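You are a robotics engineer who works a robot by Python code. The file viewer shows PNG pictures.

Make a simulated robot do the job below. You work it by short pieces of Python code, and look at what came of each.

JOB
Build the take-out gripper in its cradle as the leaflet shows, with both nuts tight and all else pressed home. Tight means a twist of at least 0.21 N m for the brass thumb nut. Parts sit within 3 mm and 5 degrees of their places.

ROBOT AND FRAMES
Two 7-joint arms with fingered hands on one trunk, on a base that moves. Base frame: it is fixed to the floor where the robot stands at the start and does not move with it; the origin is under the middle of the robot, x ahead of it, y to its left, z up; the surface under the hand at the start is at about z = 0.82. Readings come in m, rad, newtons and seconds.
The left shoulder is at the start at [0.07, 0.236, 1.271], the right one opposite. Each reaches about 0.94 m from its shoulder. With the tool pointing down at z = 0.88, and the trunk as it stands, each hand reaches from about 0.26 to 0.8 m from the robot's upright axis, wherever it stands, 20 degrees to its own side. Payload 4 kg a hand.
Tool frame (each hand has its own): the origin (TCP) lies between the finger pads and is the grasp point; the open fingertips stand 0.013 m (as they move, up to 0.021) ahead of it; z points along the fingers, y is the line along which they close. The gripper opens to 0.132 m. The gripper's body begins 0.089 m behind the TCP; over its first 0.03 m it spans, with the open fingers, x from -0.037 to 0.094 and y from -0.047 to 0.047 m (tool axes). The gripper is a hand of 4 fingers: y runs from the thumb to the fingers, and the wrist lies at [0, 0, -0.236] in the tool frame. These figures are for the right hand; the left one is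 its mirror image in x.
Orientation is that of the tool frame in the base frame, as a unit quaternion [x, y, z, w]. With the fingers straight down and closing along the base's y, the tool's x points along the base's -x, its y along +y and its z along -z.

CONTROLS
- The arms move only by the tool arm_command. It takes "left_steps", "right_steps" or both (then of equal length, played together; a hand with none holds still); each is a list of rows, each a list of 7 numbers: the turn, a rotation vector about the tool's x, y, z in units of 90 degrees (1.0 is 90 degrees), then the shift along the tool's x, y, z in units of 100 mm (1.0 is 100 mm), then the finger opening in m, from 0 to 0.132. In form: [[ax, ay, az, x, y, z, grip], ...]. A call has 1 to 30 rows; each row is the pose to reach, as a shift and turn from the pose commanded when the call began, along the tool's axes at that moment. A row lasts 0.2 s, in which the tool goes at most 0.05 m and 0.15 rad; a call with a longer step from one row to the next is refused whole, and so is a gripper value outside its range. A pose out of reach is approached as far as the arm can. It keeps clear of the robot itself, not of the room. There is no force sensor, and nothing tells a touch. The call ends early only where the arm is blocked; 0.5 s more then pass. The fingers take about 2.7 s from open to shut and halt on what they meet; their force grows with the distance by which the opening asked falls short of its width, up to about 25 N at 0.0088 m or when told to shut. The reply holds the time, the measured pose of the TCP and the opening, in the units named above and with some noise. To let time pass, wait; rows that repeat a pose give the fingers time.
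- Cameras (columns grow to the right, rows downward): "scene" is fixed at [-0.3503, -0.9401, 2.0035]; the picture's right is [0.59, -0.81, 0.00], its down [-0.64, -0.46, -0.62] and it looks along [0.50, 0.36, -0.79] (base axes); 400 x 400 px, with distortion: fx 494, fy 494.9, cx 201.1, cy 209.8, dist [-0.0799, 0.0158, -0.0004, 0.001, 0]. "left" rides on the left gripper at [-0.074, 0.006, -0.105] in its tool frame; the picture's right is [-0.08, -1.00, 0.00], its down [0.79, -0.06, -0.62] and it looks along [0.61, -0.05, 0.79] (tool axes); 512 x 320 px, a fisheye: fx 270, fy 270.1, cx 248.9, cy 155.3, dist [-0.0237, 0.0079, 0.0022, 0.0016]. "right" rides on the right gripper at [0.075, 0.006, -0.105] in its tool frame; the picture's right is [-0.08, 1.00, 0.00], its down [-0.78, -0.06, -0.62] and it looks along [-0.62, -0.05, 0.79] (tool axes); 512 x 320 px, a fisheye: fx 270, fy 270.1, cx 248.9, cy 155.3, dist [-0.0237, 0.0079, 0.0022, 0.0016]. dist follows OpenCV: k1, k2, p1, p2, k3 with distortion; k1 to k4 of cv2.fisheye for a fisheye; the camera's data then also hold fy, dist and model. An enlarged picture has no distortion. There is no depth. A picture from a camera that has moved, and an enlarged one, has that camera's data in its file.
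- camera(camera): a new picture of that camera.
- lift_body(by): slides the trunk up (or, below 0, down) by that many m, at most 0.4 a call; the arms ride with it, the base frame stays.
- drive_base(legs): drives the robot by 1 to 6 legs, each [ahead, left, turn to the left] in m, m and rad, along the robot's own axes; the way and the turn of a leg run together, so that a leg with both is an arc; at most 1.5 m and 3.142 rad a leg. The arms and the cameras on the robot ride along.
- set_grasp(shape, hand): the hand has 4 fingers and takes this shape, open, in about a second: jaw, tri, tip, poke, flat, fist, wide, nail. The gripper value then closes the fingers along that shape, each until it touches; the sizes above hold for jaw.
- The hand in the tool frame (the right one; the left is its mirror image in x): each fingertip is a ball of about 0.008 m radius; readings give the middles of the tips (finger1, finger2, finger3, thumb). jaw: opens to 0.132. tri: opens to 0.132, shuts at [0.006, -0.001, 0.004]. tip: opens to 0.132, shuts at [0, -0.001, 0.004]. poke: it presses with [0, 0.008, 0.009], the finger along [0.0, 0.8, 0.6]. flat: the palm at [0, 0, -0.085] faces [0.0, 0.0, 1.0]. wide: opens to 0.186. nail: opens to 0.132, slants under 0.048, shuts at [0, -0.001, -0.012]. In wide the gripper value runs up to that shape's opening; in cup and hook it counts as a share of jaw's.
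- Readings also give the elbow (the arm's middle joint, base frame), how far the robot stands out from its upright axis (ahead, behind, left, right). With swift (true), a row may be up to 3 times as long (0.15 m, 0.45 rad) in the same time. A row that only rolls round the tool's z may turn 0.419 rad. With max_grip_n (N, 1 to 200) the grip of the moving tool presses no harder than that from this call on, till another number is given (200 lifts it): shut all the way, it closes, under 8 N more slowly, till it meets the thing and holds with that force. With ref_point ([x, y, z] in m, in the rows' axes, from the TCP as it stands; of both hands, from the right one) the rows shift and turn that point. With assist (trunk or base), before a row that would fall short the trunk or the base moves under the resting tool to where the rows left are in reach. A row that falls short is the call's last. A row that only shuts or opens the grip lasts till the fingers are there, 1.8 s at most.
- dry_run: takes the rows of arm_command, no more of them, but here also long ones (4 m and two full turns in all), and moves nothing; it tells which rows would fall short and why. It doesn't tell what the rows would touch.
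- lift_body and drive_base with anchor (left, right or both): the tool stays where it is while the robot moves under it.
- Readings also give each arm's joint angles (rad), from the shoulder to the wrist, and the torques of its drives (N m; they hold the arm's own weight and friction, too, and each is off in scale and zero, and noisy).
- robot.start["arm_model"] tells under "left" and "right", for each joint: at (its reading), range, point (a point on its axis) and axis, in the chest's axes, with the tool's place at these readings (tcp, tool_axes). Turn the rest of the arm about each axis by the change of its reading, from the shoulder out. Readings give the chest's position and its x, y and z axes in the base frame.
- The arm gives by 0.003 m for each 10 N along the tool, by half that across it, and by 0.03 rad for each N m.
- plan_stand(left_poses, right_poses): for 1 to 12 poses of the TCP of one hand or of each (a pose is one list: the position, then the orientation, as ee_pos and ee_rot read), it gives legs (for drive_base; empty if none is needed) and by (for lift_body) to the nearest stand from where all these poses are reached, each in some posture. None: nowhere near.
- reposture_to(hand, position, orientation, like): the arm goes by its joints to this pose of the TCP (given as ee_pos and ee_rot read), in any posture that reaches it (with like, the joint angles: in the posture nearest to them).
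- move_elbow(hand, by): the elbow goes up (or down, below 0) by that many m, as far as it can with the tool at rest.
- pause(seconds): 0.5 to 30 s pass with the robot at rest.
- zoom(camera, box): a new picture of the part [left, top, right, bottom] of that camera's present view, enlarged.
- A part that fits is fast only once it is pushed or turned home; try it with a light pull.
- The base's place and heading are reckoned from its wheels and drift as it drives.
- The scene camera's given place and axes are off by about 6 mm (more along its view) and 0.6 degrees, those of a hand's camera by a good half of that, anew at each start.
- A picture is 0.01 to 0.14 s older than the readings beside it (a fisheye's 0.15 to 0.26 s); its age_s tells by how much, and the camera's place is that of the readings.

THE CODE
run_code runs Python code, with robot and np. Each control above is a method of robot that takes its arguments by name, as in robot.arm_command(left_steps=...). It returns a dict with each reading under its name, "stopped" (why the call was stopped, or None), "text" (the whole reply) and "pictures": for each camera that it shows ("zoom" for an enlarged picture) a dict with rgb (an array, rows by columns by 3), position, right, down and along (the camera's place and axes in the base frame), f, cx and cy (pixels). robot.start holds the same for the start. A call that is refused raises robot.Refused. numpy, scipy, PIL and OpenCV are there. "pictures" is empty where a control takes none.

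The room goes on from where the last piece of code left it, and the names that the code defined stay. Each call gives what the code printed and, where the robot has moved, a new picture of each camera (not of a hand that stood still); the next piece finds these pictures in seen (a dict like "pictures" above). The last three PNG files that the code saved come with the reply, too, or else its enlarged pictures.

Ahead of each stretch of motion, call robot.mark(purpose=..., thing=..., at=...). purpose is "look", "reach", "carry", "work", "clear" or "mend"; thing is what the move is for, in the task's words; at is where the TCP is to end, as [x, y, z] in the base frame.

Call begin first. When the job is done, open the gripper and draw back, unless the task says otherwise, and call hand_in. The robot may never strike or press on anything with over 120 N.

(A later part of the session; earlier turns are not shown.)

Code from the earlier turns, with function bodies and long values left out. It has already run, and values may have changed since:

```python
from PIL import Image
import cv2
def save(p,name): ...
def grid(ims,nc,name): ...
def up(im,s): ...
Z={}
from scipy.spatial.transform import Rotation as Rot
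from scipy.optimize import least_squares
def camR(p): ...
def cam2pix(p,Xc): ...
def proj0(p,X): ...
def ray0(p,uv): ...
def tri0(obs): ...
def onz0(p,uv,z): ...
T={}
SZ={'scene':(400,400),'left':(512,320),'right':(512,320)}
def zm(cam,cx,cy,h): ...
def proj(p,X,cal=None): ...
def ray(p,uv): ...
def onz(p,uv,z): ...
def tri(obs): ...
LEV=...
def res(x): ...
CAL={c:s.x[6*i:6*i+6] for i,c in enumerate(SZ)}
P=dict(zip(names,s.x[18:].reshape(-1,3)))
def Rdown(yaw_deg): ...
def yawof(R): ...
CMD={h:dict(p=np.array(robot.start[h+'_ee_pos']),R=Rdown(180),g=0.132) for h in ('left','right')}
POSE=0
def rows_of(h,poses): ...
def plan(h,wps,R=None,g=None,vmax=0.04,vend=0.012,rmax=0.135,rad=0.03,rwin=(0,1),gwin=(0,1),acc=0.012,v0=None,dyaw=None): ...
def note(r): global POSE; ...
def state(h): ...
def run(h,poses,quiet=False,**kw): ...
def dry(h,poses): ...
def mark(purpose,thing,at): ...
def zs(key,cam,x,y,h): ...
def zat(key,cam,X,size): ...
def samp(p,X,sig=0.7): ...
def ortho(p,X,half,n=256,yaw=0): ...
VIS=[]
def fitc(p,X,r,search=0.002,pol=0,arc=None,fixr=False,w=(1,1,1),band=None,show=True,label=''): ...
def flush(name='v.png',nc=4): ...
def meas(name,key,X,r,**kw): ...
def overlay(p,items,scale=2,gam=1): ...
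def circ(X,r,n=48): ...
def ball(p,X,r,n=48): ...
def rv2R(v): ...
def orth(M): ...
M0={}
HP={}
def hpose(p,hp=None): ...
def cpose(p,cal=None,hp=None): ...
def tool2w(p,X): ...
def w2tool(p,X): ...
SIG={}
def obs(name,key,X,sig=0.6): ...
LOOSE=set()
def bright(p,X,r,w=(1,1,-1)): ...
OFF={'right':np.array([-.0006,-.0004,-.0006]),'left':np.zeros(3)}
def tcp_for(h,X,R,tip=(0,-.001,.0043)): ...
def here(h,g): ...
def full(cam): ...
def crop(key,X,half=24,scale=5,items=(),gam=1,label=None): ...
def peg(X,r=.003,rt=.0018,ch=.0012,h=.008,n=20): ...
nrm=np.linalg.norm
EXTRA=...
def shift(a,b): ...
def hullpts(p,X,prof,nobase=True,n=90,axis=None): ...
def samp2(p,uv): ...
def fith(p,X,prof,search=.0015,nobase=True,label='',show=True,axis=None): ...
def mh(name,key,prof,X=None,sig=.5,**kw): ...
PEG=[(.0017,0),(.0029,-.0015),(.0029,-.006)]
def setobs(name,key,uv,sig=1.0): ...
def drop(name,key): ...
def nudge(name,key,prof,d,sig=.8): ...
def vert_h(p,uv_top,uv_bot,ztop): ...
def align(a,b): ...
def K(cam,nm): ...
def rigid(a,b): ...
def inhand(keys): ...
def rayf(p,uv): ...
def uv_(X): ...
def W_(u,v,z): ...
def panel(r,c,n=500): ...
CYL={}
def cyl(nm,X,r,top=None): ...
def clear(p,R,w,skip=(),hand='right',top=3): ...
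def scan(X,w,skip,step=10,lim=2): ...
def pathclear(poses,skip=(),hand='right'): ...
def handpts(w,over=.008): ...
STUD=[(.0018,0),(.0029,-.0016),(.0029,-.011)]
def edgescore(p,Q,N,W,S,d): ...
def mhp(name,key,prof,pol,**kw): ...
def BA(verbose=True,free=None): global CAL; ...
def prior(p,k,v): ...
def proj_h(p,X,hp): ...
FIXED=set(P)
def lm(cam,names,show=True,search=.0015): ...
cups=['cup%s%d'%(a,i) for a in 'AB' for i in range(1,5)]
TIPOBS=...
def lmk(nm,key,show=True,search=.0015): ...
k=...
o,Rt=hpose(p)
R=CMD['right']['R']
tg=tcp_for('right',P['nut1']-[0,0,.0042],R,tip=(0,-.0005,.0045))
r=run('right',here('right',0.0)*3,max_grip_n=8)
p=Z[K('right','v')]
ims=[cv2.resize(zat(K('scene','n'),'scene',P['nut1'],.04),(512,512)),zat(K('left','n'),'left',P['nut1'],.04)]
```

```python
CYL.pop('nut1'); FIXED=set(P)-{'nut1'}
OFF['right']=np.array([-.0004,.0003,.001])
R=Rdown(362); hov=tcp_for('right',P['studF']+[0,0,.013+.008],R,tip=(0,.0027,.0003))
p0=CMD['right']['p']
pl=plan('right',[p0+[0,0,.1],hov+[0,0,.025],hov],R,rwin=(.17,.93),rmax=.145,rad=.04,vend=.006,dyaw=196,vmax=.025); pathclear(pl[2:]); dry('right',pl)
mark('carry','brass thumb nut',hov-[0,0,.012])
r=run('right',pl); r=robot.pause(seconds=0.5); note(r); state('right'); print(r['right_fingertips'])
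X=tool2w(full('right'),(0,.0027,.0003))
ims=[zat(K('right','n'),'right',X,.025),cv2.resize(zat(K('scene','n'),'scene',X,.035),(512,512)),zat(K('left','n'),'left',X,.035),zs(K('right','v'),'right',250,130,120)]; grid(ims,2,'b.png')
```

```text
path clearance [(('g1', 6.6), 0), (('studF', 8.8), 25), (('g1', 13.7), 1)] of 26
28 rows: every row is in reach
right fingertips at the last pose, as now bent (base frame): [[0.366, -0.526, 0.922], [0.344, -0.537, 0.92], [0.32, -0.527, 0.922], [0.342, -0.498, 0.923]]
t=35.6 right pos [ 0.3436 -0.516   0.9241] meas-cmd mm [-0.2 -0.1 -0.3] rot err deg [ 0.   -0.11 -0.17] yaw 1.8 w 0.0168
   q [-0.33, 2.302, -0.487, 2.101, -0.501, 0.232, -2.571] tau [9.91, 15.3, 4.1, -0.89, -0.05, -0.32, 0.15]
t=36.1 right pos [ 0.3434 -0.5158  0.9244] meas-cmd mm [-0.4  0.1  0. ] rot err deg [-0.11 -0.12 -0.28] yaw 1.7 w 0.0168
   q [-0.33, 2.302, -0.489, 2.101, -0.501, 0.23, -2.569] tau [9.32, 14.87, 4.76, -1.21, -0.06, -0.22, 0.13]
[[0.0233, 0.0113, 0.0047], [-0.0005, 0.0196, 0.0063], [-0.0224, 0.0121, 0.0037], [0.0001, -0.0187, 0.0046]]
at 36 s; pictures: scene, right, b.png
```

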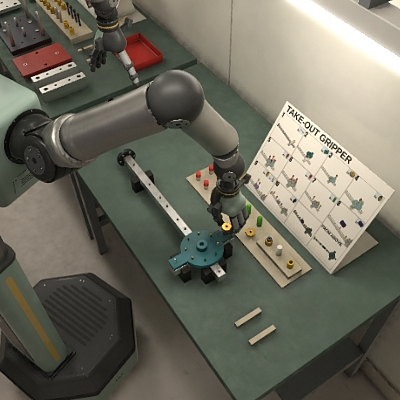

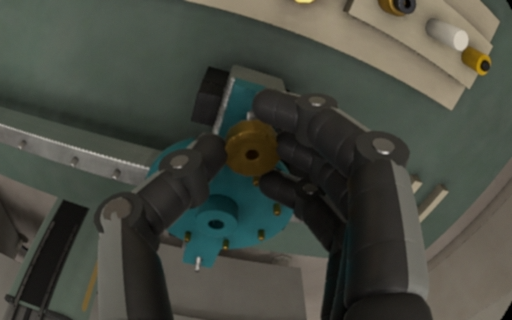

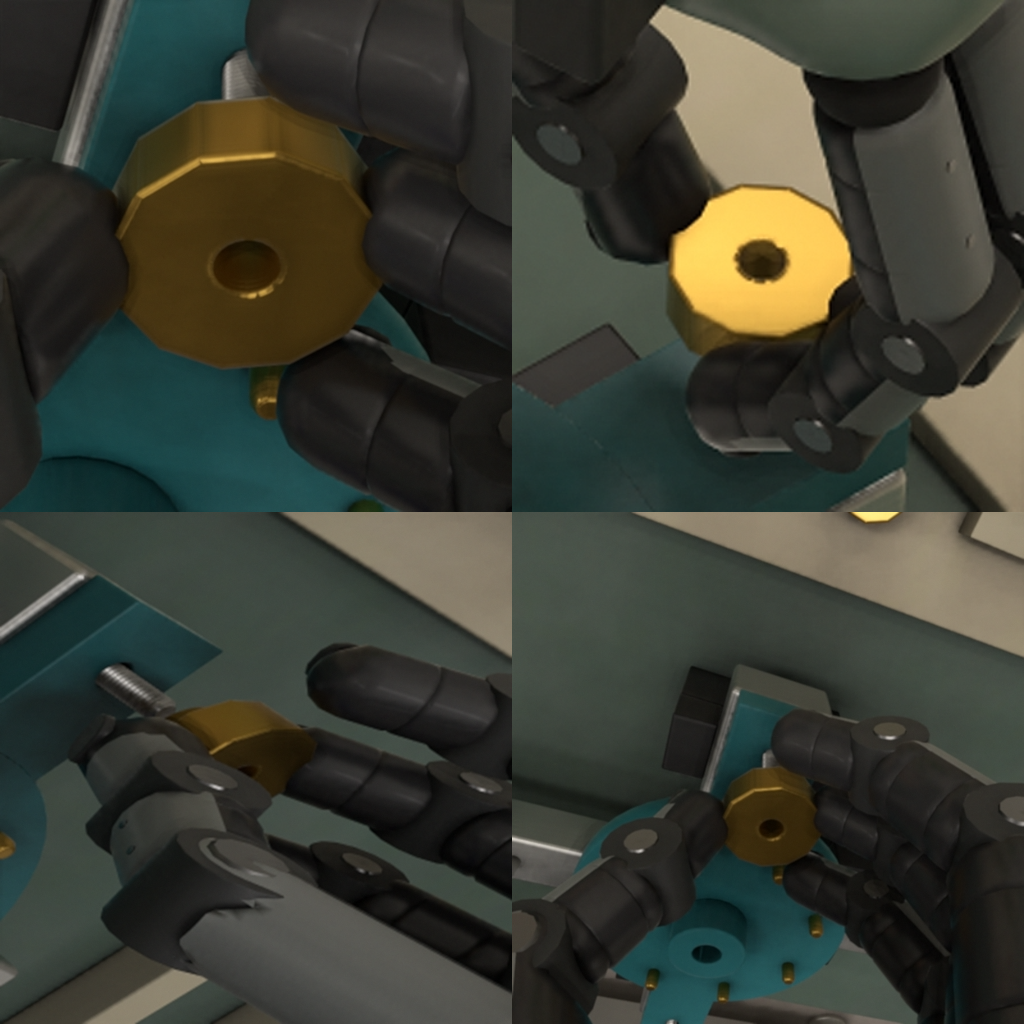

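```python
lm('right',['q4','q5','q6','studN','p4','p5','p6','fit','white'],search=.002); flush('c.png',5); BA(free=[('right',POSE)])
def fitmodel(views,pose0,iters=5,band0=.0012,prior_rot=.2,names=None,show=True,free=None):
    """views: list of (key, pts Nx3, tangents Nx3) in the part's frame; pose0=(X,R). Returns X,R"""
    X,R=pose0; X=np.array(X,float); R0=R.copy()
    for it in range(iters):
        D=[]
        for key,M,Tn in views:
            p=Z[key]; Wp=X+M@R.T; uv=proj(p,Wp); t=proj(p,Wp+1e-4*Tn@R.T)-uv; t/=nrm(t,axis=1)[:,None]; n=np.stack([t[:,1],-t[:,0]],1)
            ppm=p['f']/nrm(X-p['position']); b=max(band0*ppm*(.6**it),2.); s=np.linspace(-b,b,41); Q=uv[:,None]+n[:,None]*s[None,:,None]; d=max(.8,.00008*ppm)
            G=nrm(samp2(p,Q+n[:,None]*d)-samp2(p,Q-n[:,None]*d),axis=-1)*np.exp(-.5*(s/b)**2); j=G.argmax(1); ok=(j>0)&(j<40)&(G.max(1)>.2*np.median(G.max(1)))
            D.append((p,M[ok],Q[np.arange(len(M)),j][ok],n[ok],max(.5,.00008*ppm)))
        def f(v):
            Rn=rv2R(v[:3])@R; r=[((proj(p,X+v[3:]+M@Rn.T)-E)*n).sum(1)/sg for p,M,E,n,sg in D]
            return np.r_[np.concatenate(r),Rot.from_matrix(Rn@R0.T).as_rotvec()/prior_rot,v[3:]/.004]
        s=least_squares(f,np.zeros(6),x_scale=[.01]*3+[1e-4]*3,loss='cauchy'); R=rv2R(s.x[:3])@R; X=X+s.x[3:]
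    if show:
        for (p,M,E,n,sg),(key,M_,_) in zip(D,views):
            uv=proj(p,X+M_@R.T); c=(uv.min(0)+uv.max(0))/2; k=200/(np.ptp(uv,axis=0).max()*.62)
            im=cv2.warpAffine(p['rgb'],np.array([[k,0,200-k*c[0]],[0,k,200-k*c[1]]]),(400,400),flags=cv2.INTER_CUBIC)
            if im.mean()<90: im=np.clip(255*(im/255.)**(.6 if im.mean()>45 else .45),0,255).astype(np.uint8)
            for q in uv: cv2.circle(im,tuple(int(round(a)) for a in 200+k*(q-c)),1,(0,255,0),-1)
            cv2.putText(im,key,(2,12),0,.42,(255,255,0),1); VIS.append(im)
    return X,R
def seg(a,b,n=6,m=.15): a=np.array(a,float);b=np.array(b,float); t=np.linspace(m,1-m,n)[:,None]; return a+(b-a)*t,np.tile((b-a)/nrm(b-a),(n,1))
def arc(r,z,a0,a1,n=24,c=(0,0)): a=np.radians(np.linspace(a0,a1,n)); return np.stack([c[0]+r*np.cos(a),c[1]+r*np.sin(a),z+0*a],1),np.stack([-np.sin(a),np.cos(a),0*a],1)
def cat(L): return np.concatenate([l[0] for l in L]),np.concatenate([l[1] for l in L])
NR,NH=.0140,.0092
def nutview(key,X,R,hole=True):
    d=R.T@(cpose(Z[key])[0]-X); a0=np.degrees(np.arctan2(d[1],d[0])); L=[arc(.0033,0,a0-150,a0+150,20)] if hole else []
    v=lambda i,r,z:(r*np.cos(np.radians(30*i)),r*np.sin(np.radians(30*i)),z)
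    for i in range(12):
        da=abs((30*i+15-a0+180)%360-180)
        if da>100: L.append(seg(v(i,NR-.0001,-.0003),v(i+1,NR-.0001,-.0003)))
        if da<70: L.append(seg(v(i,NR-.0001,-NH),v(i+1,NR-.0001,-NH)))
    return (key,)+cat(L)
def Rz(a): return Rot.from_euler('z',a,degrees=True).as_matrix()
def tilt(R): return np.round(np.degrees(R[:2,2]),1)
for nm in ('nut1','nut2'):
    key='r15_'+nm; p=Z[key]
    # corner direction from the outline
    th=np.radians(np.arange(0,360,2)); N=np.stack([np.cos(th),np.sin(th),0*th],1); rr=np.linspace(.0125,.015,60)
    I=samp(p,P[nm]+N[:,None]*rr[None,:,None]); e=rr[1:][nrm(np.diff(I,axis=1),axis=-1).argmax(1)]; ph=np.degrees(np.angle((e*np.exp(12j*th)).sum()))/12
    R=Rz(ph); X,R=fitmodel([nutview(key,P[nm],R),nutview('s6_'+nm,P[nm],R)],(P[nm],R)); print(nm,ph,(X-P[nm])*1000,tilt(R),np.percentile(e,[10,50,90]))
kr,ks=K('right','n'),K('scene','n'); X,e=tri([(Z[kr],(247,268)),(Z[ks],((762-512)*400/512,260*400/512))]); print(X,e)
c=onz(Z[kr],(275,156),X[2])-X; R=Rz(np.degrees(np.arctan2(c[1],c[0])))
X,R=fitmodel([nutview(kr,X,R),nutview(ks,X,R)],(X,R)); print('nut top',X,'lean',tilt(R),'bottom-stud',(X-R[:,2]*.013-P['studF'])*1000,'tool',w2tool(Z[kr],X))
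flush('a.png',3); NUTPOSE=(X,R)
```

```text
('right', 19) [ 1.9 -0.7  3.3 -0.6 -0.1  0.7] res {'fit': [-0.2, 0.4], 'white': [0.5, 0.1], 'p4': [0.4, -0.4], 'p5': [-0.0, -0.1], 'p6': [-17.1, 8.7], 'studN': [0.6, 0.7], 'q4': [0.3, -1.4], 'q5': [0.3, -0.2], 'q6': [0.3, -1.9]}
nut1 5.2227693825777814 [-0.0274 -0.0327 -0.0455] [-1.4 -0.3] [0.0131 0.0136 0.0139]
nut2 -13.556000083971213 [-0.0889  0.1051  0.1246] [-1.   0.5] [0.0129 0.0134 0.0138]
[ 0.3415 -0.5181  0.9248] [0.23, 0.23]
nut top [ 0.3415 -0.5179  0.9245] lean [ 1.9 -1.5] bottom-stud [-2.3968  0.7812  7.4339] tool [-0.0014  0.002   0.0006]
at 36 s; pictures: c.png, a.png
```

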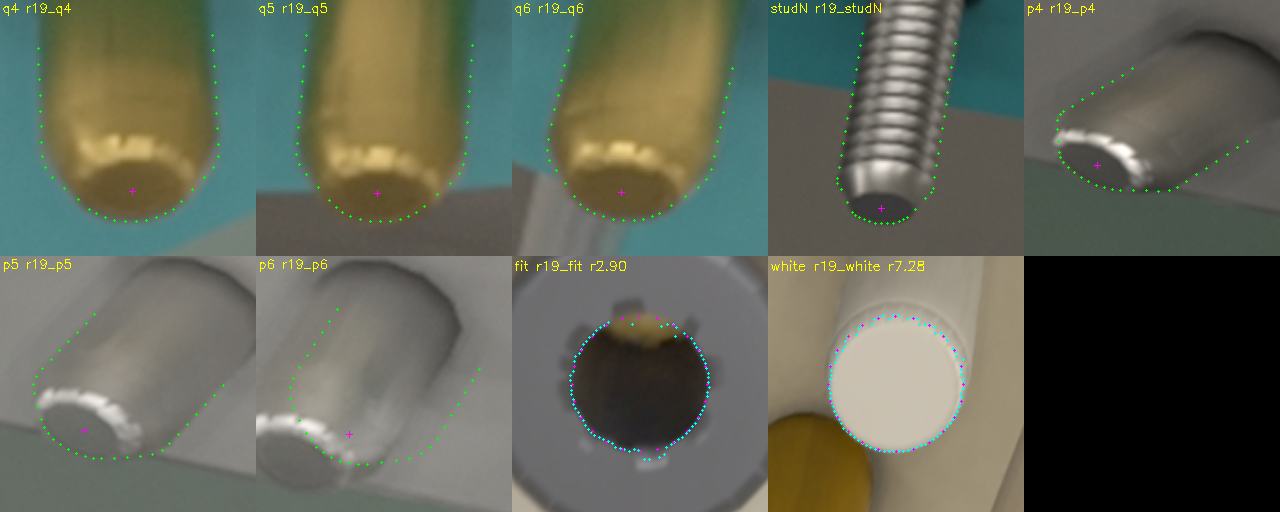

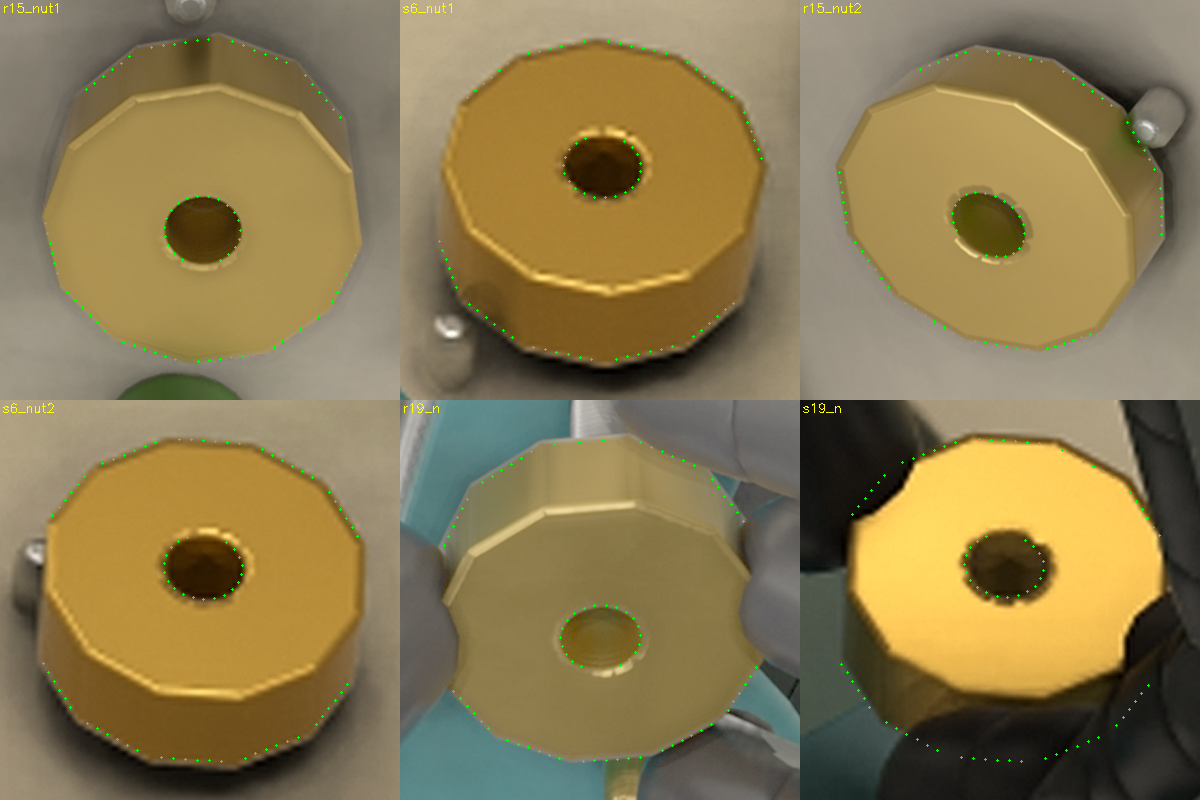

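```python
drop('p6',K('right','p6'))
p0=CMD['right']['p']+[.0021,-.0008,0]; R=CMD['right']['R']
r=run('right',[(p0-[0,0,dz],R,0.) for dz in (.001,.003,.005,.007,.009,.0105)]); r=robot.pause(seconds=0.5); note(r); state('right'); print(r['right_fingertips'])
def nutz(stud,zguess,cams=('scene','right'),show=True):
    X=np.r_[P[stud][:2],zguess]; ob=[]
    for cam in cams:
        key=K(cam,'nh'); zat(key,cam,X,.025 if cam=='right' else .035); Y,_=fitc(Z[key],X,.0034,pol=0,search=.003,label=cam,show=show); ob.append((Z[key],proj(Z[key],Y)[0]))
        o,d=ray(*ob[-1]); t=(X-o)[:2]@d[:2]/(d[:2]@d[:2]); Q=o+t*d; print(' ',cam,'z on axis %.1f'%(Q[2]*1000),'side %.1f'%(np.cross(d[:2]/nrm(d[:2]),(Q-X)[:2])*1000))
    return ob
lm('right',['q4','q5','q6','studN','p4','p5'],search=.002,show=False); BA(free=[('right',POSE)])
ob=nutz('studF',.914); X,e=tri(ob); print((X-P['studF'])*1000,e,w2tool(ob[1][0],X)); flush()
grid([Z[K('right','nh')]['rgb'],zat(K('left','n'),'left',X,.035)],2,'a.png')
```

```text
t=37.5 right pos [ 0.3446 -0.5171  0.9166] meas-cmd mm [-1.3 -0.4  2.7] rot err deg [-0.11 -0.12 -0.28] yaw 1.7 w 0.0168
   q [-0.361, 2.285, -0.471, 2.086, -0.499, 0.216, -2.571] tau [9.47, 14.36, 5.04, -1.46, -0.02, -0.3, 0.16]
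t=38.0 right pos [ 0.3445 -0.517   0.9167] meas-cmd mm [-1.4 -0.3  2.8] rot err deg [-0.11 -0.12 -0.28] yaw 1.7 w 0.0168
   q [-0.361, 2.285, -0.471, 2.086, -0.499, 0.216, -2.571] tau [10.01, 15.53, 4.59, -1.4, -0.04, -0.18, 0.14]
[[0.0233, 0.0113, 0.0047], [-0.0005, 0.0196, 0.0063], [-0.0224, 0.0121, 0.0037], [0.0001, -0.0187, 0.0046]]
('right', 21) [ 7.8  0.6  6.7  1.2  0.7 -0.7] res {'p4': [0.9, -0.3], 'p5': [-3.1, 6.4], 'studN': [-3.8, 21.0], 'q4': [0.7, -1.1], 'q5': [0.8, -3.1], 'q6': [2.1, -5.1]}
  scene z on axis 915.0 side -0.5
  right z on axis 915.6 side 0.3
[-0.0805 -0.4275 11.35  ] [0.15, 0.15] [-0.0025  0.0023  0.0005]
at 38 s; pictures: scene, right, v.png, a.png
```

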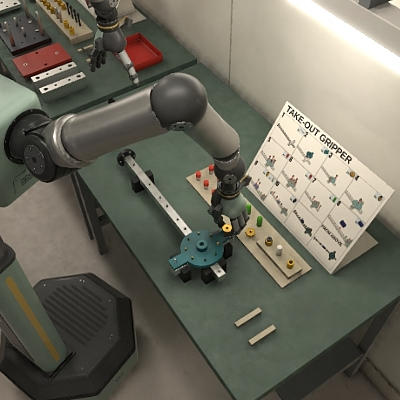

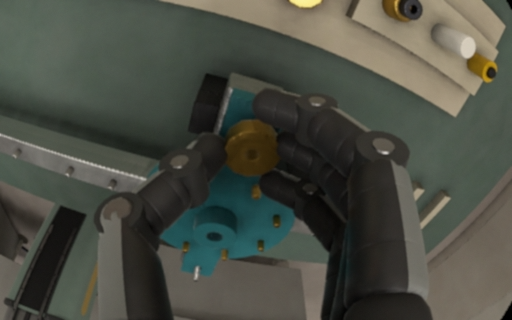

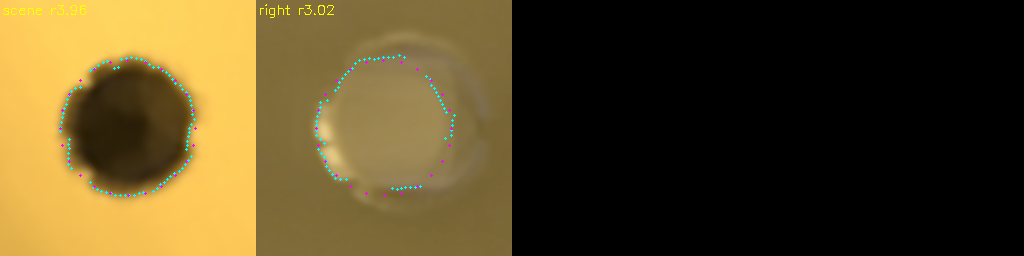

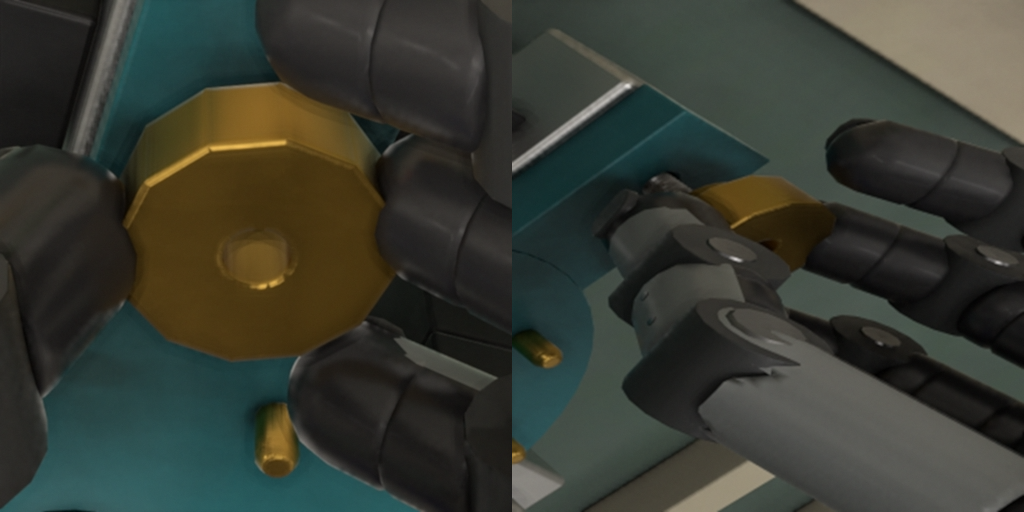

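```python
def localize(cam,names,show=False,search=.002,verbose=True):
    for nm in names: zat(K(cam,nm),cam,P[nm],.02 if cam=='right' else .035)
    k=(cam,POSE); HP.pop(k,None)
    for s in (search,.0008):
        for nm in names: lmk(nm,K(cam,nm),show and s!=search,s)
        BA(False,free=[k])
        if s==search: continue
    while True:
        e={nm:nrm(proj(Z[K(cam,nm)],P[nm])[0]-dict(T[nm])[K(cam,nm)])/Z[K(cam,nm)]['f']*nrm(P[nm]-Z[K(cam,nm)]['position'])*1000 for nm in names if K(cam,nm) in dict(T[nm])}
        w=max(e,key=e.get)
        if e[w]<.45 or len(e)<4: break
        drop(w,K(cam,w)); BA(False,free=[k])
    p=Z[K(cam,names[0])]; o,R=hpose(p)
    if verbose: print(k,'true-cmd',np.round((o-CMD[cam]['p'])*1000,1),'mrad',np.round(Rot.from_matrix(R@CMD[cam]['R'].T).as_rotvec()*1000,1),'res mm',{a:round(b,2) for a,b in e.items()})
    return o,R
localize('right',['q3','q4','q5','q6','studN','p4','p5','fit','white'])
nutz('studF',.915,show=False); print(P['studF'])
def spin(c,off,y0,y1,z0,z1,g,step=22,ease=True):
    """roll about the upright line through c (x,y); off = that line in the tool frame"""
    n=int(np.ceil(abs(y1-y0)/step)); w=np.ones(n+1)
    if ease: w[0]=w[-1]=.5
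    else: w=np.ones(n)
    s=np.cumsum(w)/w.sum(); out=[]
    for t in s:
        R=Rdown(y0+(y1-y0)*t); out.append((np.r_[c[:2],z0+(z1-z0)*t]-R@np.r_[off[:2],0],R,g))
    return out
off=np.array([-.0014,.002,0]); c=CMD['right']['p']+CMD['right']['R']@off; z=CMD['right']['p'][2]
mark('work','brass thumb nut',CMD['right']['p'])
r=run('right',spin(c,off,362,55,z+.0012,z,0.,step=18)); print(r['right_fingertips'])
nutz('studF',.914,('scene',)); flush()
grid([zs(K('right','v'),'right',250,150,60),zat(K('left','n'),'left',X,.035)],2,'a.png')
```

```text
('right', 21) true-cmd [-0.9 -0.1  2.3] mrad [ 6.2 -8.1 -2.1] res mm {'q3': np.float64(0.25), 'q4': np.float64(0.12), 'q5': np.float64(0.22), 'studN': np.float64(0.06), 'p4': np.float64(0.19), 'fit': np.float64(0.19), 'white': np.float64(0.27)}
  scene z on axis 915.0 side -0.5
  right z on axis 916.6 side 0.8
[ 0.3435 -0.5183  0.9041]
t=42.6 right pos [ 0.3433 -0.5166  0.9153] meas-cmd mm [-0.4 -0.1  1.4] rot err deg [0.2  0.11 0.28] yaw 55.3 w 0.0167
   q [0.164, 1.799, -0.504, 2.039, -1.171, 0.056, 2.58] tau [6.85, 18.0, 7.97, 0.73, -0.01, -0.2, 0.09]
[[0.0233, 0.0113, 0.0047], [-0.0004, 0.0209, 0.0059], [-0.0224, 0.0121, 0.0037], [0.0001, -0.0187, 0.0046]]
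  scene z on axis 915.1 side -0.1
at 43 s; pictures: scene, right, v.png, a.png
```

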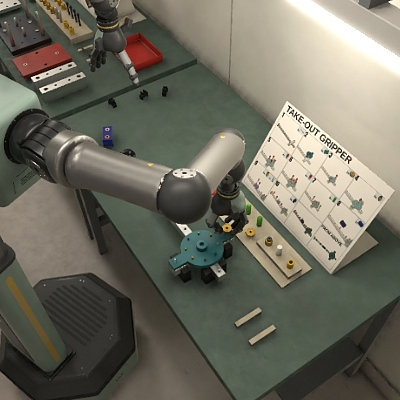

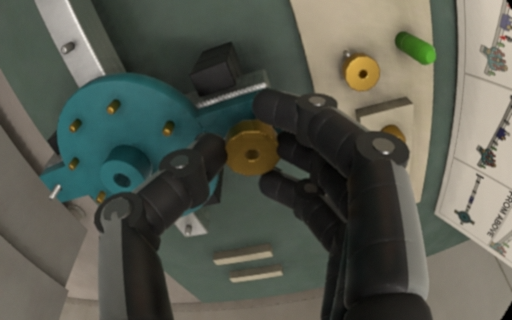

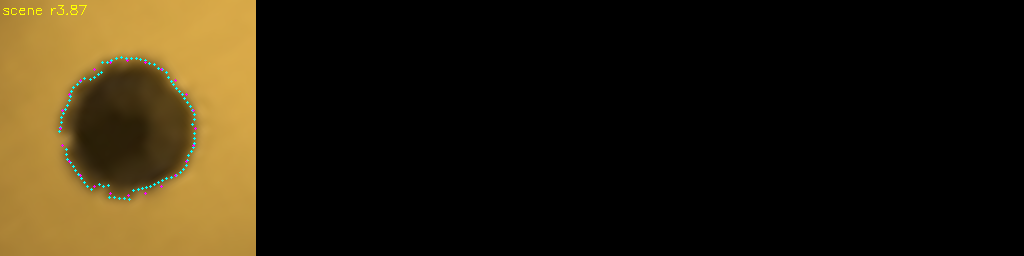

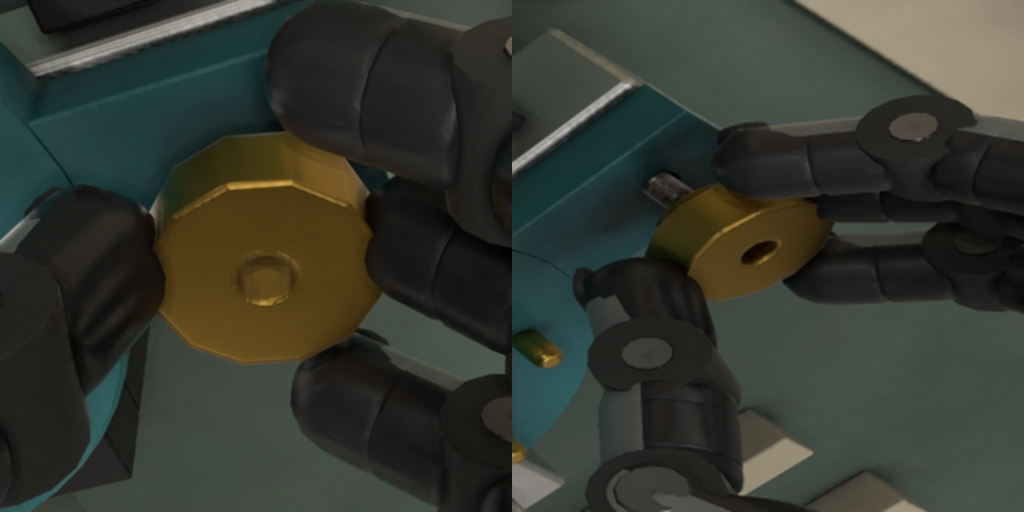

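```python
localize('right',['q0','q1','q6','q7','studN','p6','p7','nut2','g2']); localize('left',['p1','p2','p3','p4','p5','p6'],verbose=False)
def nutfit(keys,X,ph=None):
    best=None
    if ph is None:
        p=Z[keys[0]]; o=cpose(p)[0]; a0=np.arctan2(*(X-o)[1::-1]); sc=[]
        for ph in np.arange(0,30,2.):
            k,M,Tn=nutview(keys[0],X,Rz(ph),False); Wp=X+M@Rz(ph).T; n=np.cross(Tn@Rz(ph).T,[0,0,1]); sc.append(max(np.sqrt(nrm(samp(p,Wp+n*.0002+d)-samp(p,Wp-n*.0002+d),axis=1)).mean() for d in [np.array([a,b,0])*1e-3 for a in (-.6,-.3,0,.3,.6) for b in (-.6,-.3,0,.3,.6)]))
        ph=np.arange(0,30,2.)[np.argmax(sc)]
    R=Rz(ph); X,R=fitmodel([nutview(k,X,R) for k in keys],(X,R),band0=.0009); return X,R
X=np.r_[P['studF'][:2],.915]
for cam in ('right','scene','left'): zat(K(cam,'n'),cam,X,.025 if cam=='right' else .035)
X,R=nutfit([K(c,'n') for c in ('right','scene','left')],X); print((X-P['studF'])*1000,tilt(R),w2tool(Z[K('right','n')],X))
X,R=nutfit(['r21_nh','s21_nh'],np.r_[P['studF'][:2],.9158]); print((X-P['studF'])*1000,tilt(R),w2tool(Z['r21_nh'],X))
flush('a.png',3)
```

```text
('right', 22) true-cmd [-0.8  0.4  1.9] mrad [-0.9  3.   5.3] res mm {'q0': np.float64(0.13), 'q1': np.float64(0.04), 'q6': np.float64(0.22), 'q7': np.float64(0.22), 'studN': np.float64(0.14), 'p6': np.float64(0.25), 'p7': np.float64(0.17), 'nut2': np.float64(0.08), 'g2': np.float64(0.17)}
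[ 0.1353 -0.3225 10.7257] [-0.  -0.3] [-0.0018  0.002   0.0009]
[-0.0863 -0.3353 11.2284] [ 1.4 -1.3] [-0.0016  0.0017  0.0009]
at 43 s; pictures: a.png
```

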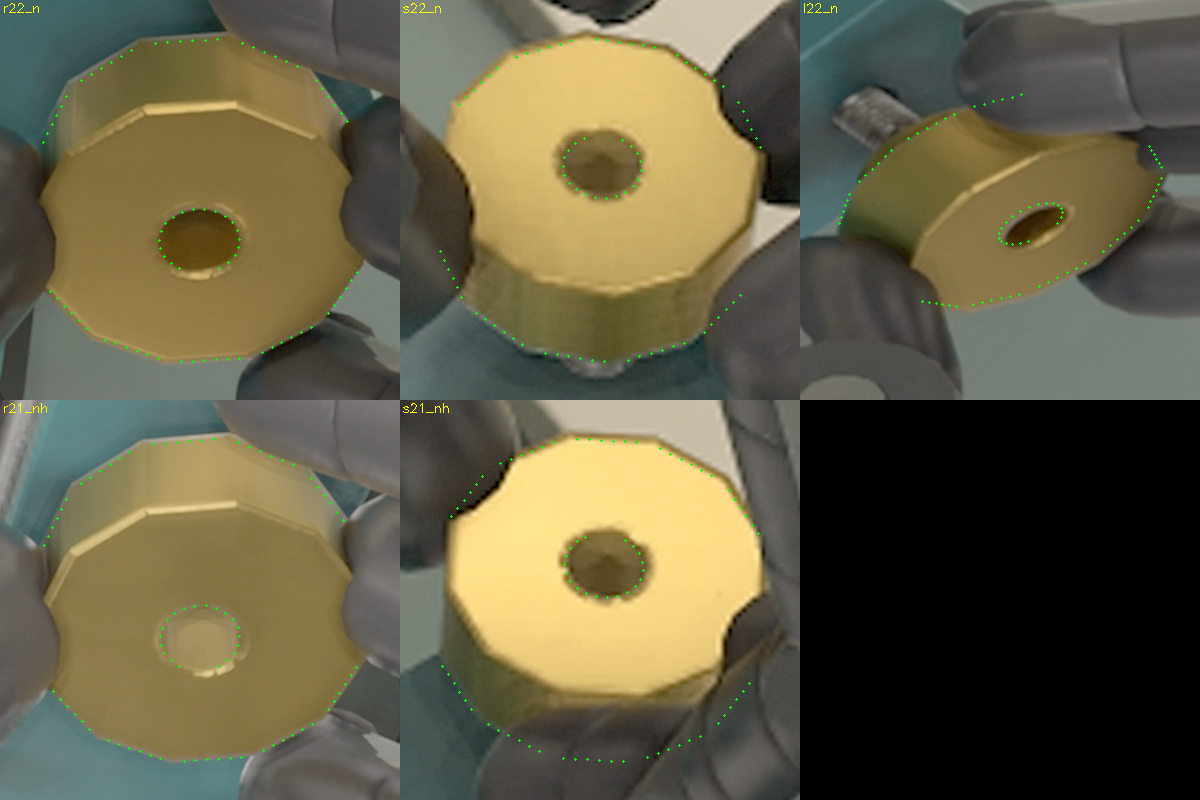

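```python
def stroke(c,ztop,y0,y1,pitch=.001,g_open=.032,grip=8,lift=0.,off=np.array([0,.001,0]),zoff=-.0002,step=23.4):
    """let go, wind back to y0, pinch, turn to y1. ztop: height of the nut's top"""
    h='right'; ya=y1_now[0]; z=ztop+zoff; za=CMD[h]['p'][2]
    back=spin(c,off,ya,y0,za,z,g_open,step=23.4); n=len(back)
    back=[(p+[0,0,lift*min(1,(i+1)/2,(n-1-i)/2)],R,g) for i,(p,R,g) in enumerate(back)]
    r=run(h,here(h,g_open)+back,quiet=True)
    if r.get('stopped'): return r
    r=run(h,here(h,0.)+spin(c,off,y0,y1,z,z-pitch*(y0-y1)/360,0.,step=step),quiet=True,max_grip_n=grip); y1_now[0]=y1; state(h); print('   tips',r['right_fingertips'])
    return r
y1_now=[55]
cF=np.array([P['studF'][0]+.00085,P['studF'][1]-.0003,0]); zt=P['studF'][2]+.0107
dry('right',spin(cF,np.zeros(3),55,372,zt,zt,.03)+spin(cF,np.zeros(3),372,45,zt,zt,.03))
for i in range(3):
    r=stroke(cF,zt,372,45); zt-=.001*327/360
    if r.get('stopped'): break
def nutnow(stud,zt):
    X=np.r_[P[stud][:2],zt]; localize('left',['p1','p2','p3','p4','p5','p6'],verbose=False,search=.0012)
    for cam in ('right','scene','left'): zat(K(cam,'n'),cam,X,.025 if cam=='right' else .035)
    ob=nutz(stud,zt,('scene','left'),show=False); X=tri(ob)[0]
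    X,R=nutfit([K(c,'n') for c in ('scene','left')],X); print('nut top - stud top',(X-P[stud])*1000,tilt(R),'corner at',round(yawof(R)%30,1)); return X,R
X,R=nutnow('studF',zt); VIS.append(cv2.resize(Z[K('right','n')]['rgb'],(400,400))); flush('a.png',3)
```

```text
32 rows: every row is in reach
right fingertips at the last pose, as now bent (base frame): [[0.368, -0.51, 0.912], [0.358, -0.533, 0.91], [0.336, -0.543, 0.912], [0.33, -0.505, 0.912]]
t=51.6 right pos [ 0.3421 -0.5169  0.9175] meas-cmd mm [-1.5  1.   3.8] rot err deg [ 0.11  0.04 -0.18] yaw 44.8 w 0.0061
   q [0.176, 1.806, -0.508, 2.04, -1.176, 0.063, 2.759] tau [5.27, 15.4, 6.25, 0.32, 0.17, -0.32, 0.12]
   tips [[0.0225, 0.0015, 0.0036], [0.0, 0.0187, 0.0047], [-0.0231, 0.0007, 0.0031], [0.0009, -0.011, 0.0018]]
t=60.2 right pos [ 0.3419 -0.5174  0.9152] meas-cmd mm [-1.7  0.5  2.4] rot err deg [0.21 0.09 0.03] yaw 45.0 w 0.0139
   q [0.176, 1.792, -0.517, 2.03, -1.176, 0.054, 2.749] tau [5.86, 16.61, 7.01, 0.13, -0.17, -0.32, 0.21]
   tips [[0.0231, 0.0064, 0.0043], [0.0004, 0.02, 0.0052], [-0.0231, 0.0057, 0.0041], [-0.0008, -0.0171, 0.0033]]
t=69.1 right pos [ 0.3428 -0.5175  0.9145] meas-cmd mm [-0.8  0.4  2.6] rot err deg [ 0.21  0.09 -0.23] yaw 44.8 w 0.0125
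   q [0.183, 1.796, -0.52, 2.035, -1.176, 0.056, 2.756] tau [7.16, 17.03, 7.9, 1.18, -0.01, 0.1, 0.13]
   tips [[0.0222, 0.0046, 0.0055], [-0.0005, 0.0204, 0.0056], [-0.0238, 0.0046, 0.0048], [-0.0002, -0.0172, 0.0025]]
  scene z on axis 906.8 side -0.1
  left z on axis 910.5 side -0.5
nut top - stud top [-1.4682 -1.1503  4.9953] [-0.3  2.4] corner at 2.8
at 69 s; pictures: scene, right, a.png
```

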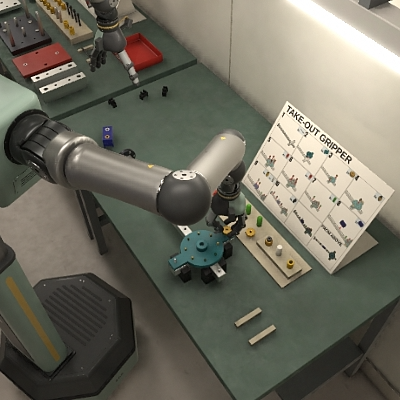

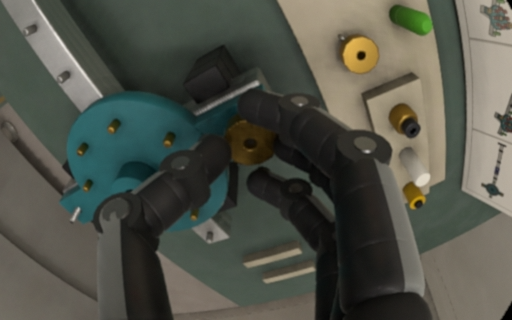

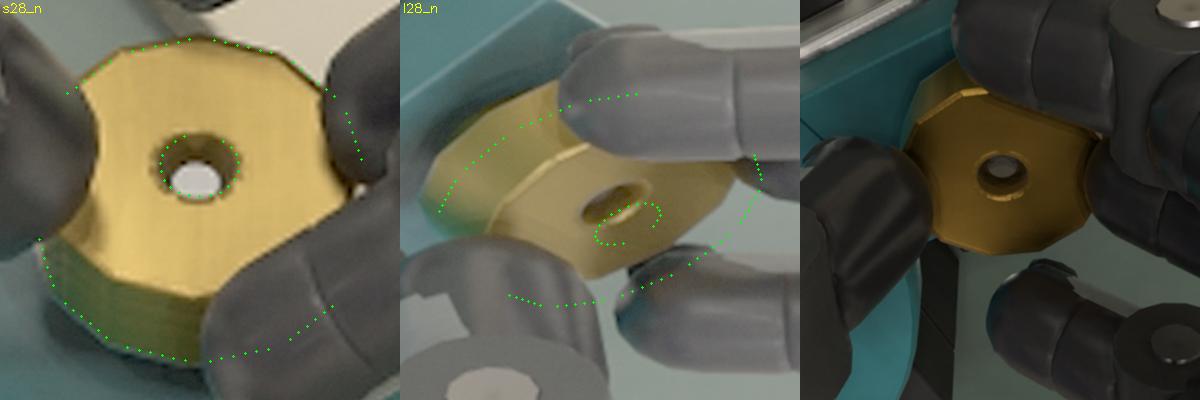

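```python
X,R=nutnow('studF',.9066)
localize('right',['q0','q1','q6','q7','studN','p5','p6','p7','nut2','g2','white'])
X,R=nutfit([K(c,'n') for c in ('right','scene','left')],X); print((X-P['studF'])*1000,tilt(R),w2tool(Z[K('right','n')],X)); flush('a.png',3)
print(uv_(P['hubP']),uv_(P['studF']),uv_(P['holeF']),uv_(P['hub']))
```

```text
scene z on axis 906.8 side -0.1
  left z on axis 906.9 side 0.0
nut top - stud top [ 0.0542 -0.0749  2.3895] [0.8 2.6] corner at 3.7
('right', 28) true-cmd [-0.9  0.6  2.2] mrad [ 1.8  1.5 11.5] res mm {'q0': np.float64(0.13), 'q1': np.float64(0.06), 'q6': np.float64(0.24), 'q7': np.float64(0.23), 'studN': np.float64(0.06), 'p5': np.float64(0.22), 'p6': np.float64(0.35), 'p7': np.float64(0.25), 'nut2': np.float64(0.13), 'g2': np.float64(0.37), 'white': np.float64(0.05)}
[0.0331 0.1174 2.2985] [0.7 3.1] [-0.0001  0.0012  0.0077]
[ -0.6   0.5 905.5] [ -0.3  84.7 904.1] [-249.    85.3  846.8] [-249.2    0.6  863.3]
at 69 s; pictures: a.png
```

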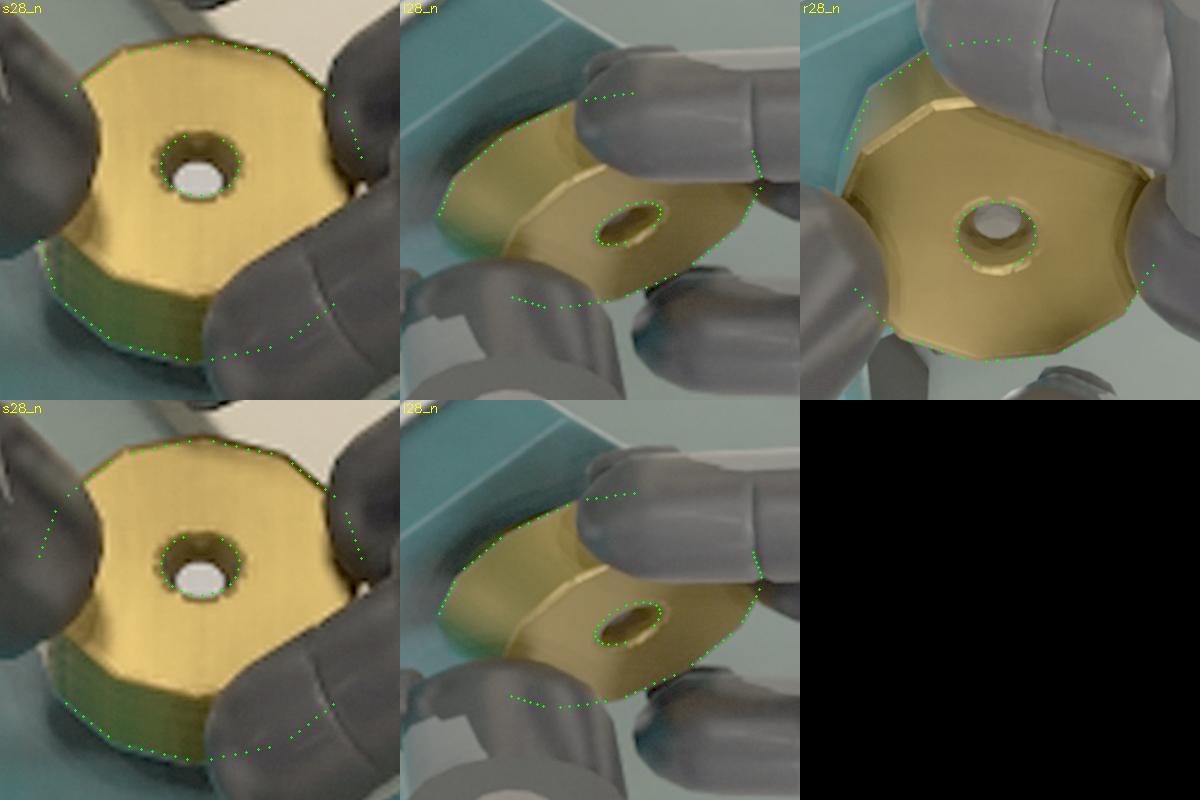

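```python
zt=P['studF'][2]+.0023; cF=np.array([P['studF'][0]+.0008,P['studF'][1]-.0003,0])
r=stroke(cF,zt,372,45,pitch=.0015,lift=.004,zoff=-.0002)
X,R=nutnow('studF',zt-.0018); VIS.append(cv2.resize(Z[K('right','n')]['rgb'],(400,400))); flush('a.png',3)
```

```text
Traceback (most recent call last):
  File "code50", line 3, in <module>
    r=stroke(cF,zt,372,45,pitch=.0015,lift=.004,zoff=-.0002)
  File "code48", line 7, in stroke
    r=run(h,here(h,g_open)+back,quiet=True)
  File "code10", line 47, in run
    ch=poses[i:i+30]; r=robot.arm_command(**{h+'_steps':rows_of(h,ch)},**kw)
                        ~~~~~~~~~~~~~~~~~^^^^^^^^^^^^^^^^^^^^^^^^^^^^^^^^^^^
Refused: row 15 steps farther than a row can; nothing moved
at 69 s; pictures: scene
```

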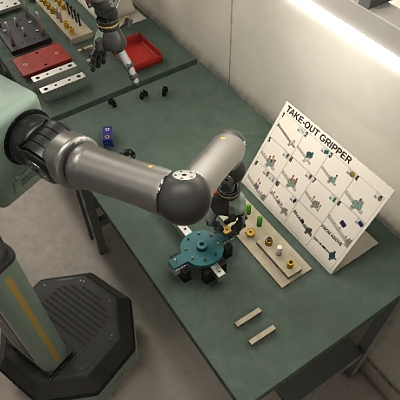

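```python
def stroke(c,ztop,y0,y1,pitch=.001,g_open=.032,grip=8,lift=0.,off=np.array([0,.001,0]),zoff=-.0002,step=23.4):
    """let go, wind back to y0, pinch, turn to y1. ztop: height of the nut's top"""
    h='right'; ya=y1_now[0]; z=ztop+zoff; za=CMD[h]['p'][2]
    back=spin(c,off,ya,y0,za,z,g_open,step=23.4); n=len(back)
    back=[(np.r_[p[:2],min(max(p[2],z+lift),za+.0015*(i+1),z+.0015*(n-1-i))] if lift else p,R,g) for i,(p,R,g) in enumerate(back)]
    r=run(h,here(h,g_open)+back,quiet=True)
    if r.get('stopped'): return r
    r=run(h,here(h,0.)+spin(c,off,y0,y1,z,z-pitch*(y0-y1)/360,0.,step=step),quiet=True,max_grip_n=grip); y1_now[0]=y1; state(h); print('   tips',r['right_fingertips'])
    return r
r=stroke(cF,zt,372,45,pitch=.0015,lift=.004,zoff=-.0002)
X,R=nutnow('studF',zt-.0018); VIS.append(cv2.resize(Z[K('right','n')]['rgb'],(400,400))); flush('a.png',3)
```

```text
t=77.8 right pos [ 0.3409 -0.5166  0.9062] meas-cmd mm [-2.6  1.3  1.4] rot err deg [ 0.08  0.41 -0.33] yaw 44.7 w 0.0129
   q [0.187, 1.772, -0.534, 2.025, -1.18, 0.035, 2.749] tau [8.26, 17.87, 9.23, -0.38, 0.37, -0.78, 0.18]
   tips [[0.0233, 0.0029, 0.0035], [0.0001, 0.0215, 0.0043], [-0.0226, 0.0032, 0.0046], [-0.0001, -0.0184, 0.003]]
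  scene z on axis 906.4 side 0.5
  left z on axis 905.9 side 0.1
nut top - stud top [-0.0816  0.4481  1.972 ] [0.6 3.6] corner at 7.2
at 78 s; pictures: scene, right, a.png
```

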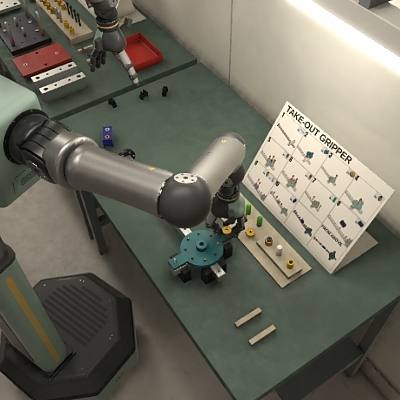

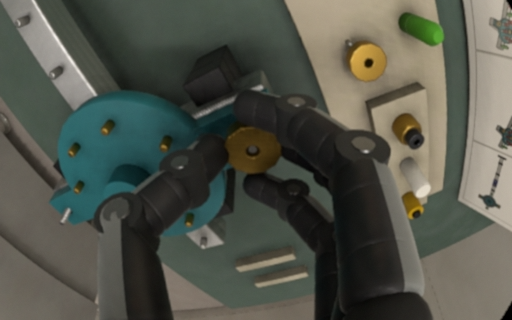

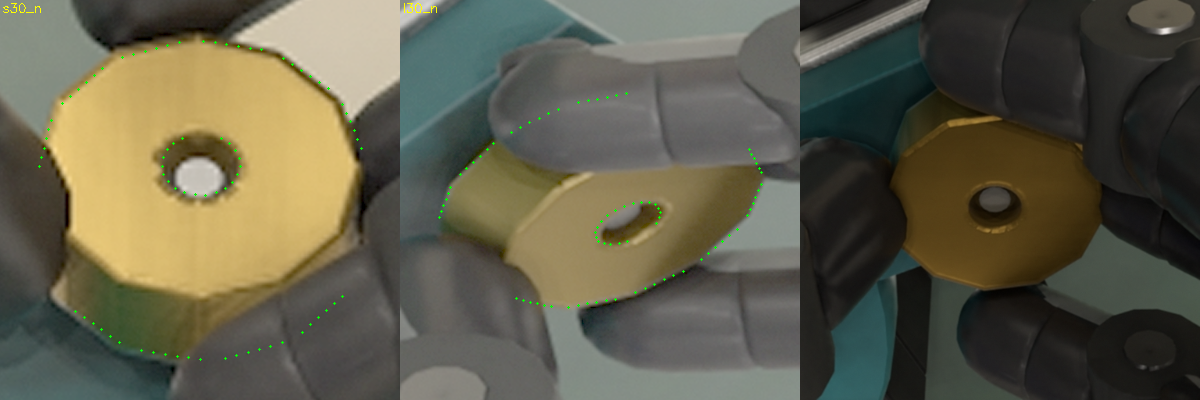

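```python
ims=[]
for key in ('r28_n','r30_n','s28_n','s30_n'):
    X=np.r_[P['studF'][:2],.9062]; p=Z[key]; o=cpose(p)[0]; d=X-o; yaw=np.degrees(np.arctan2(d[1],d[0]))+90
    im=ortho(p,X,.006,400,yaw); im=np.clip(255*(im/im.max())**.7,0,255).astype(np.uint8); ims.append(im); print(key,'tan',np.hypot(d[0],d[1])/abs(d[2]))
ims+=[cv2.resize(Z[k]['rgb'],(400,400)) for k in ('l28_n','l30_n')]
grid(ims,2,'a.png')
```

```text
r28_n tan 0.7121330204701438
r30_n tan 0.7656803082401973
s28_n tan 0.7331066613194435
s30_n tan 0.7331066613194435
at 78 s; pictures: a.png
```

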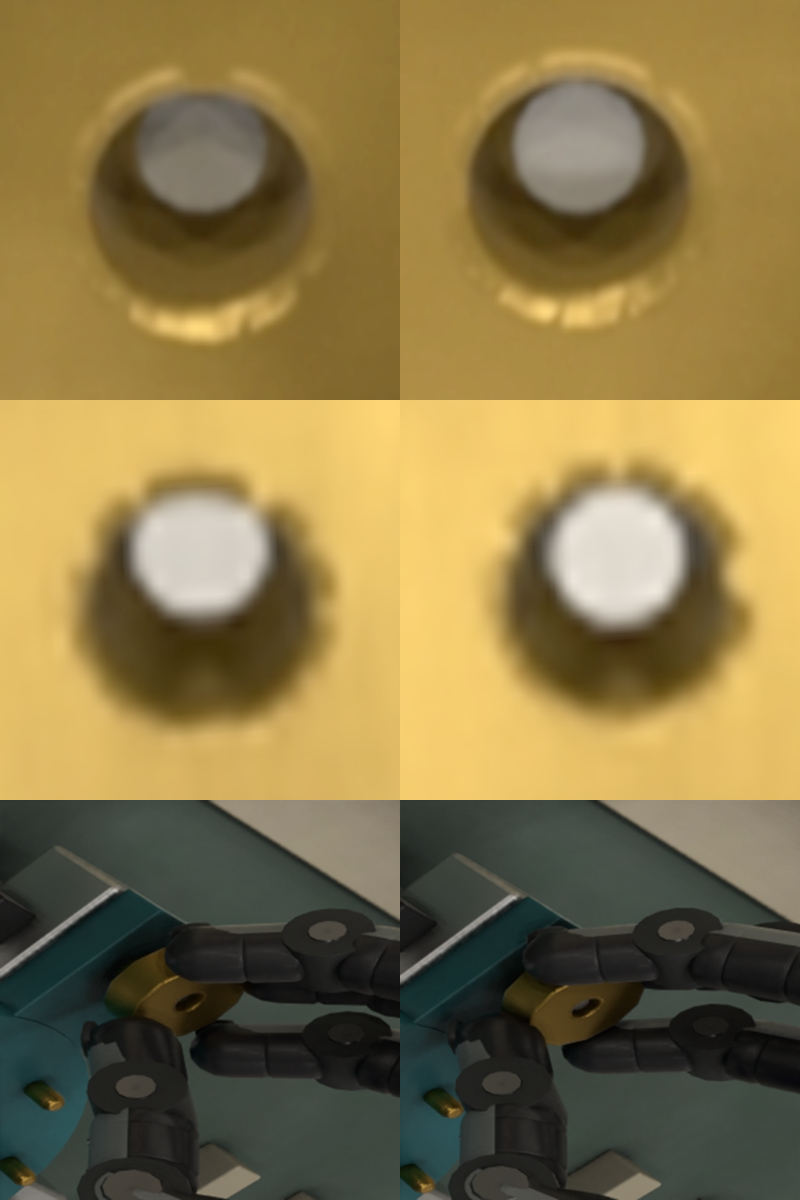

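```python
def depth(stud,zt,show=True):
    X=np.r_[P[stud][:2],zt]; key=K('right','n'); zat(key,'right',X,.02); p=Z[key]; o=cpose(p)[0]; d=X-o; tan=np.hypot(d[0],d[1])/abs(d[2]); e=d[:2]/nrm(d[:2])
    Xn,Rn=nutfit([key],fitc(p,X,.0033,pol=0,search=.003,fixr=True,show=False)[0]); 
    if not show: VIS.pop()
    H=onz(p,proj(p,Xn)[0],zt); g=zt-P[stud][2]
    S,r=fitc(p,H-np.r_[e*g*tan,0],.00195,pol=-1,w=(0,0,1),search=.0008,fixr=True,show=show,label='stud'); dep=(H-S)[:2]@e/tan
    print('nut top over stud top %.2f mm'%(dep*1000),'corner %.1f'%(yawof(Rn)%30),'lean',tilt(Rn)); return P[stud][2]+dep
zt=depth('studF',P['studF'][2]+.0014)
for i in range(2):
    r=stroke(cF,zt,372,45,lift=.004,zoff=-.0004)
    zt=depth('studF',zt-.0009)
flush('a.png',4)
```

```text
nut top over stud top 1.65 mm corner 4.3 lean [0.9 0.4]
t=86.5 right pos [ 0.3417 -0.5158  0.9062] meas-cmd mm [-1.8  2.1  1.8] rot err deg [ 0.15 -0.06  0.18] yaw 45.2 w 0.0135
   q [0.183, 1.775, -0.536, 2.026, -1.169, 0.031, 2.744] tau [7.36, 18.06, 8.57, -0.12, 0.25, -0.63, 0.1]
   tips [[0.0229, 0.0026, 0.0046], [-0.001, 0.02, 0.0052], [-0.0232, 0.0036, 0.0042], [0.0003, -0.0185, 0.0024]]
nut top over stud top 1.08 mm corner 5.2 lean [0.5 0.3]
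t=95.4 right pos [ 0.3441 -0.5154  0.9052] meas-cmd mm [0.6 2.5 1.3] rot err deg [ 0.    0.   -0.18] yaw 44.8 w 0.0143
   q [0.187, 1.77, -0.539, 2.026, -1.169, 0.024, 2.749] tau [6.73, 18.45, 8.06, 0.07, -0.15, -0.65, 0.17]
   tips [[0.0232, 0.0028, 0.0032], [-0.0008, 0.0202, 0.0061], [-0.0224, 0.0015, 0.0028], [-0.0002, -0.0206, 0.0024]]
nut top over stud top 0.40 mm corner 23.9 lean [0.5 0.2]
at 95 s; pictures: scene, a.png
```

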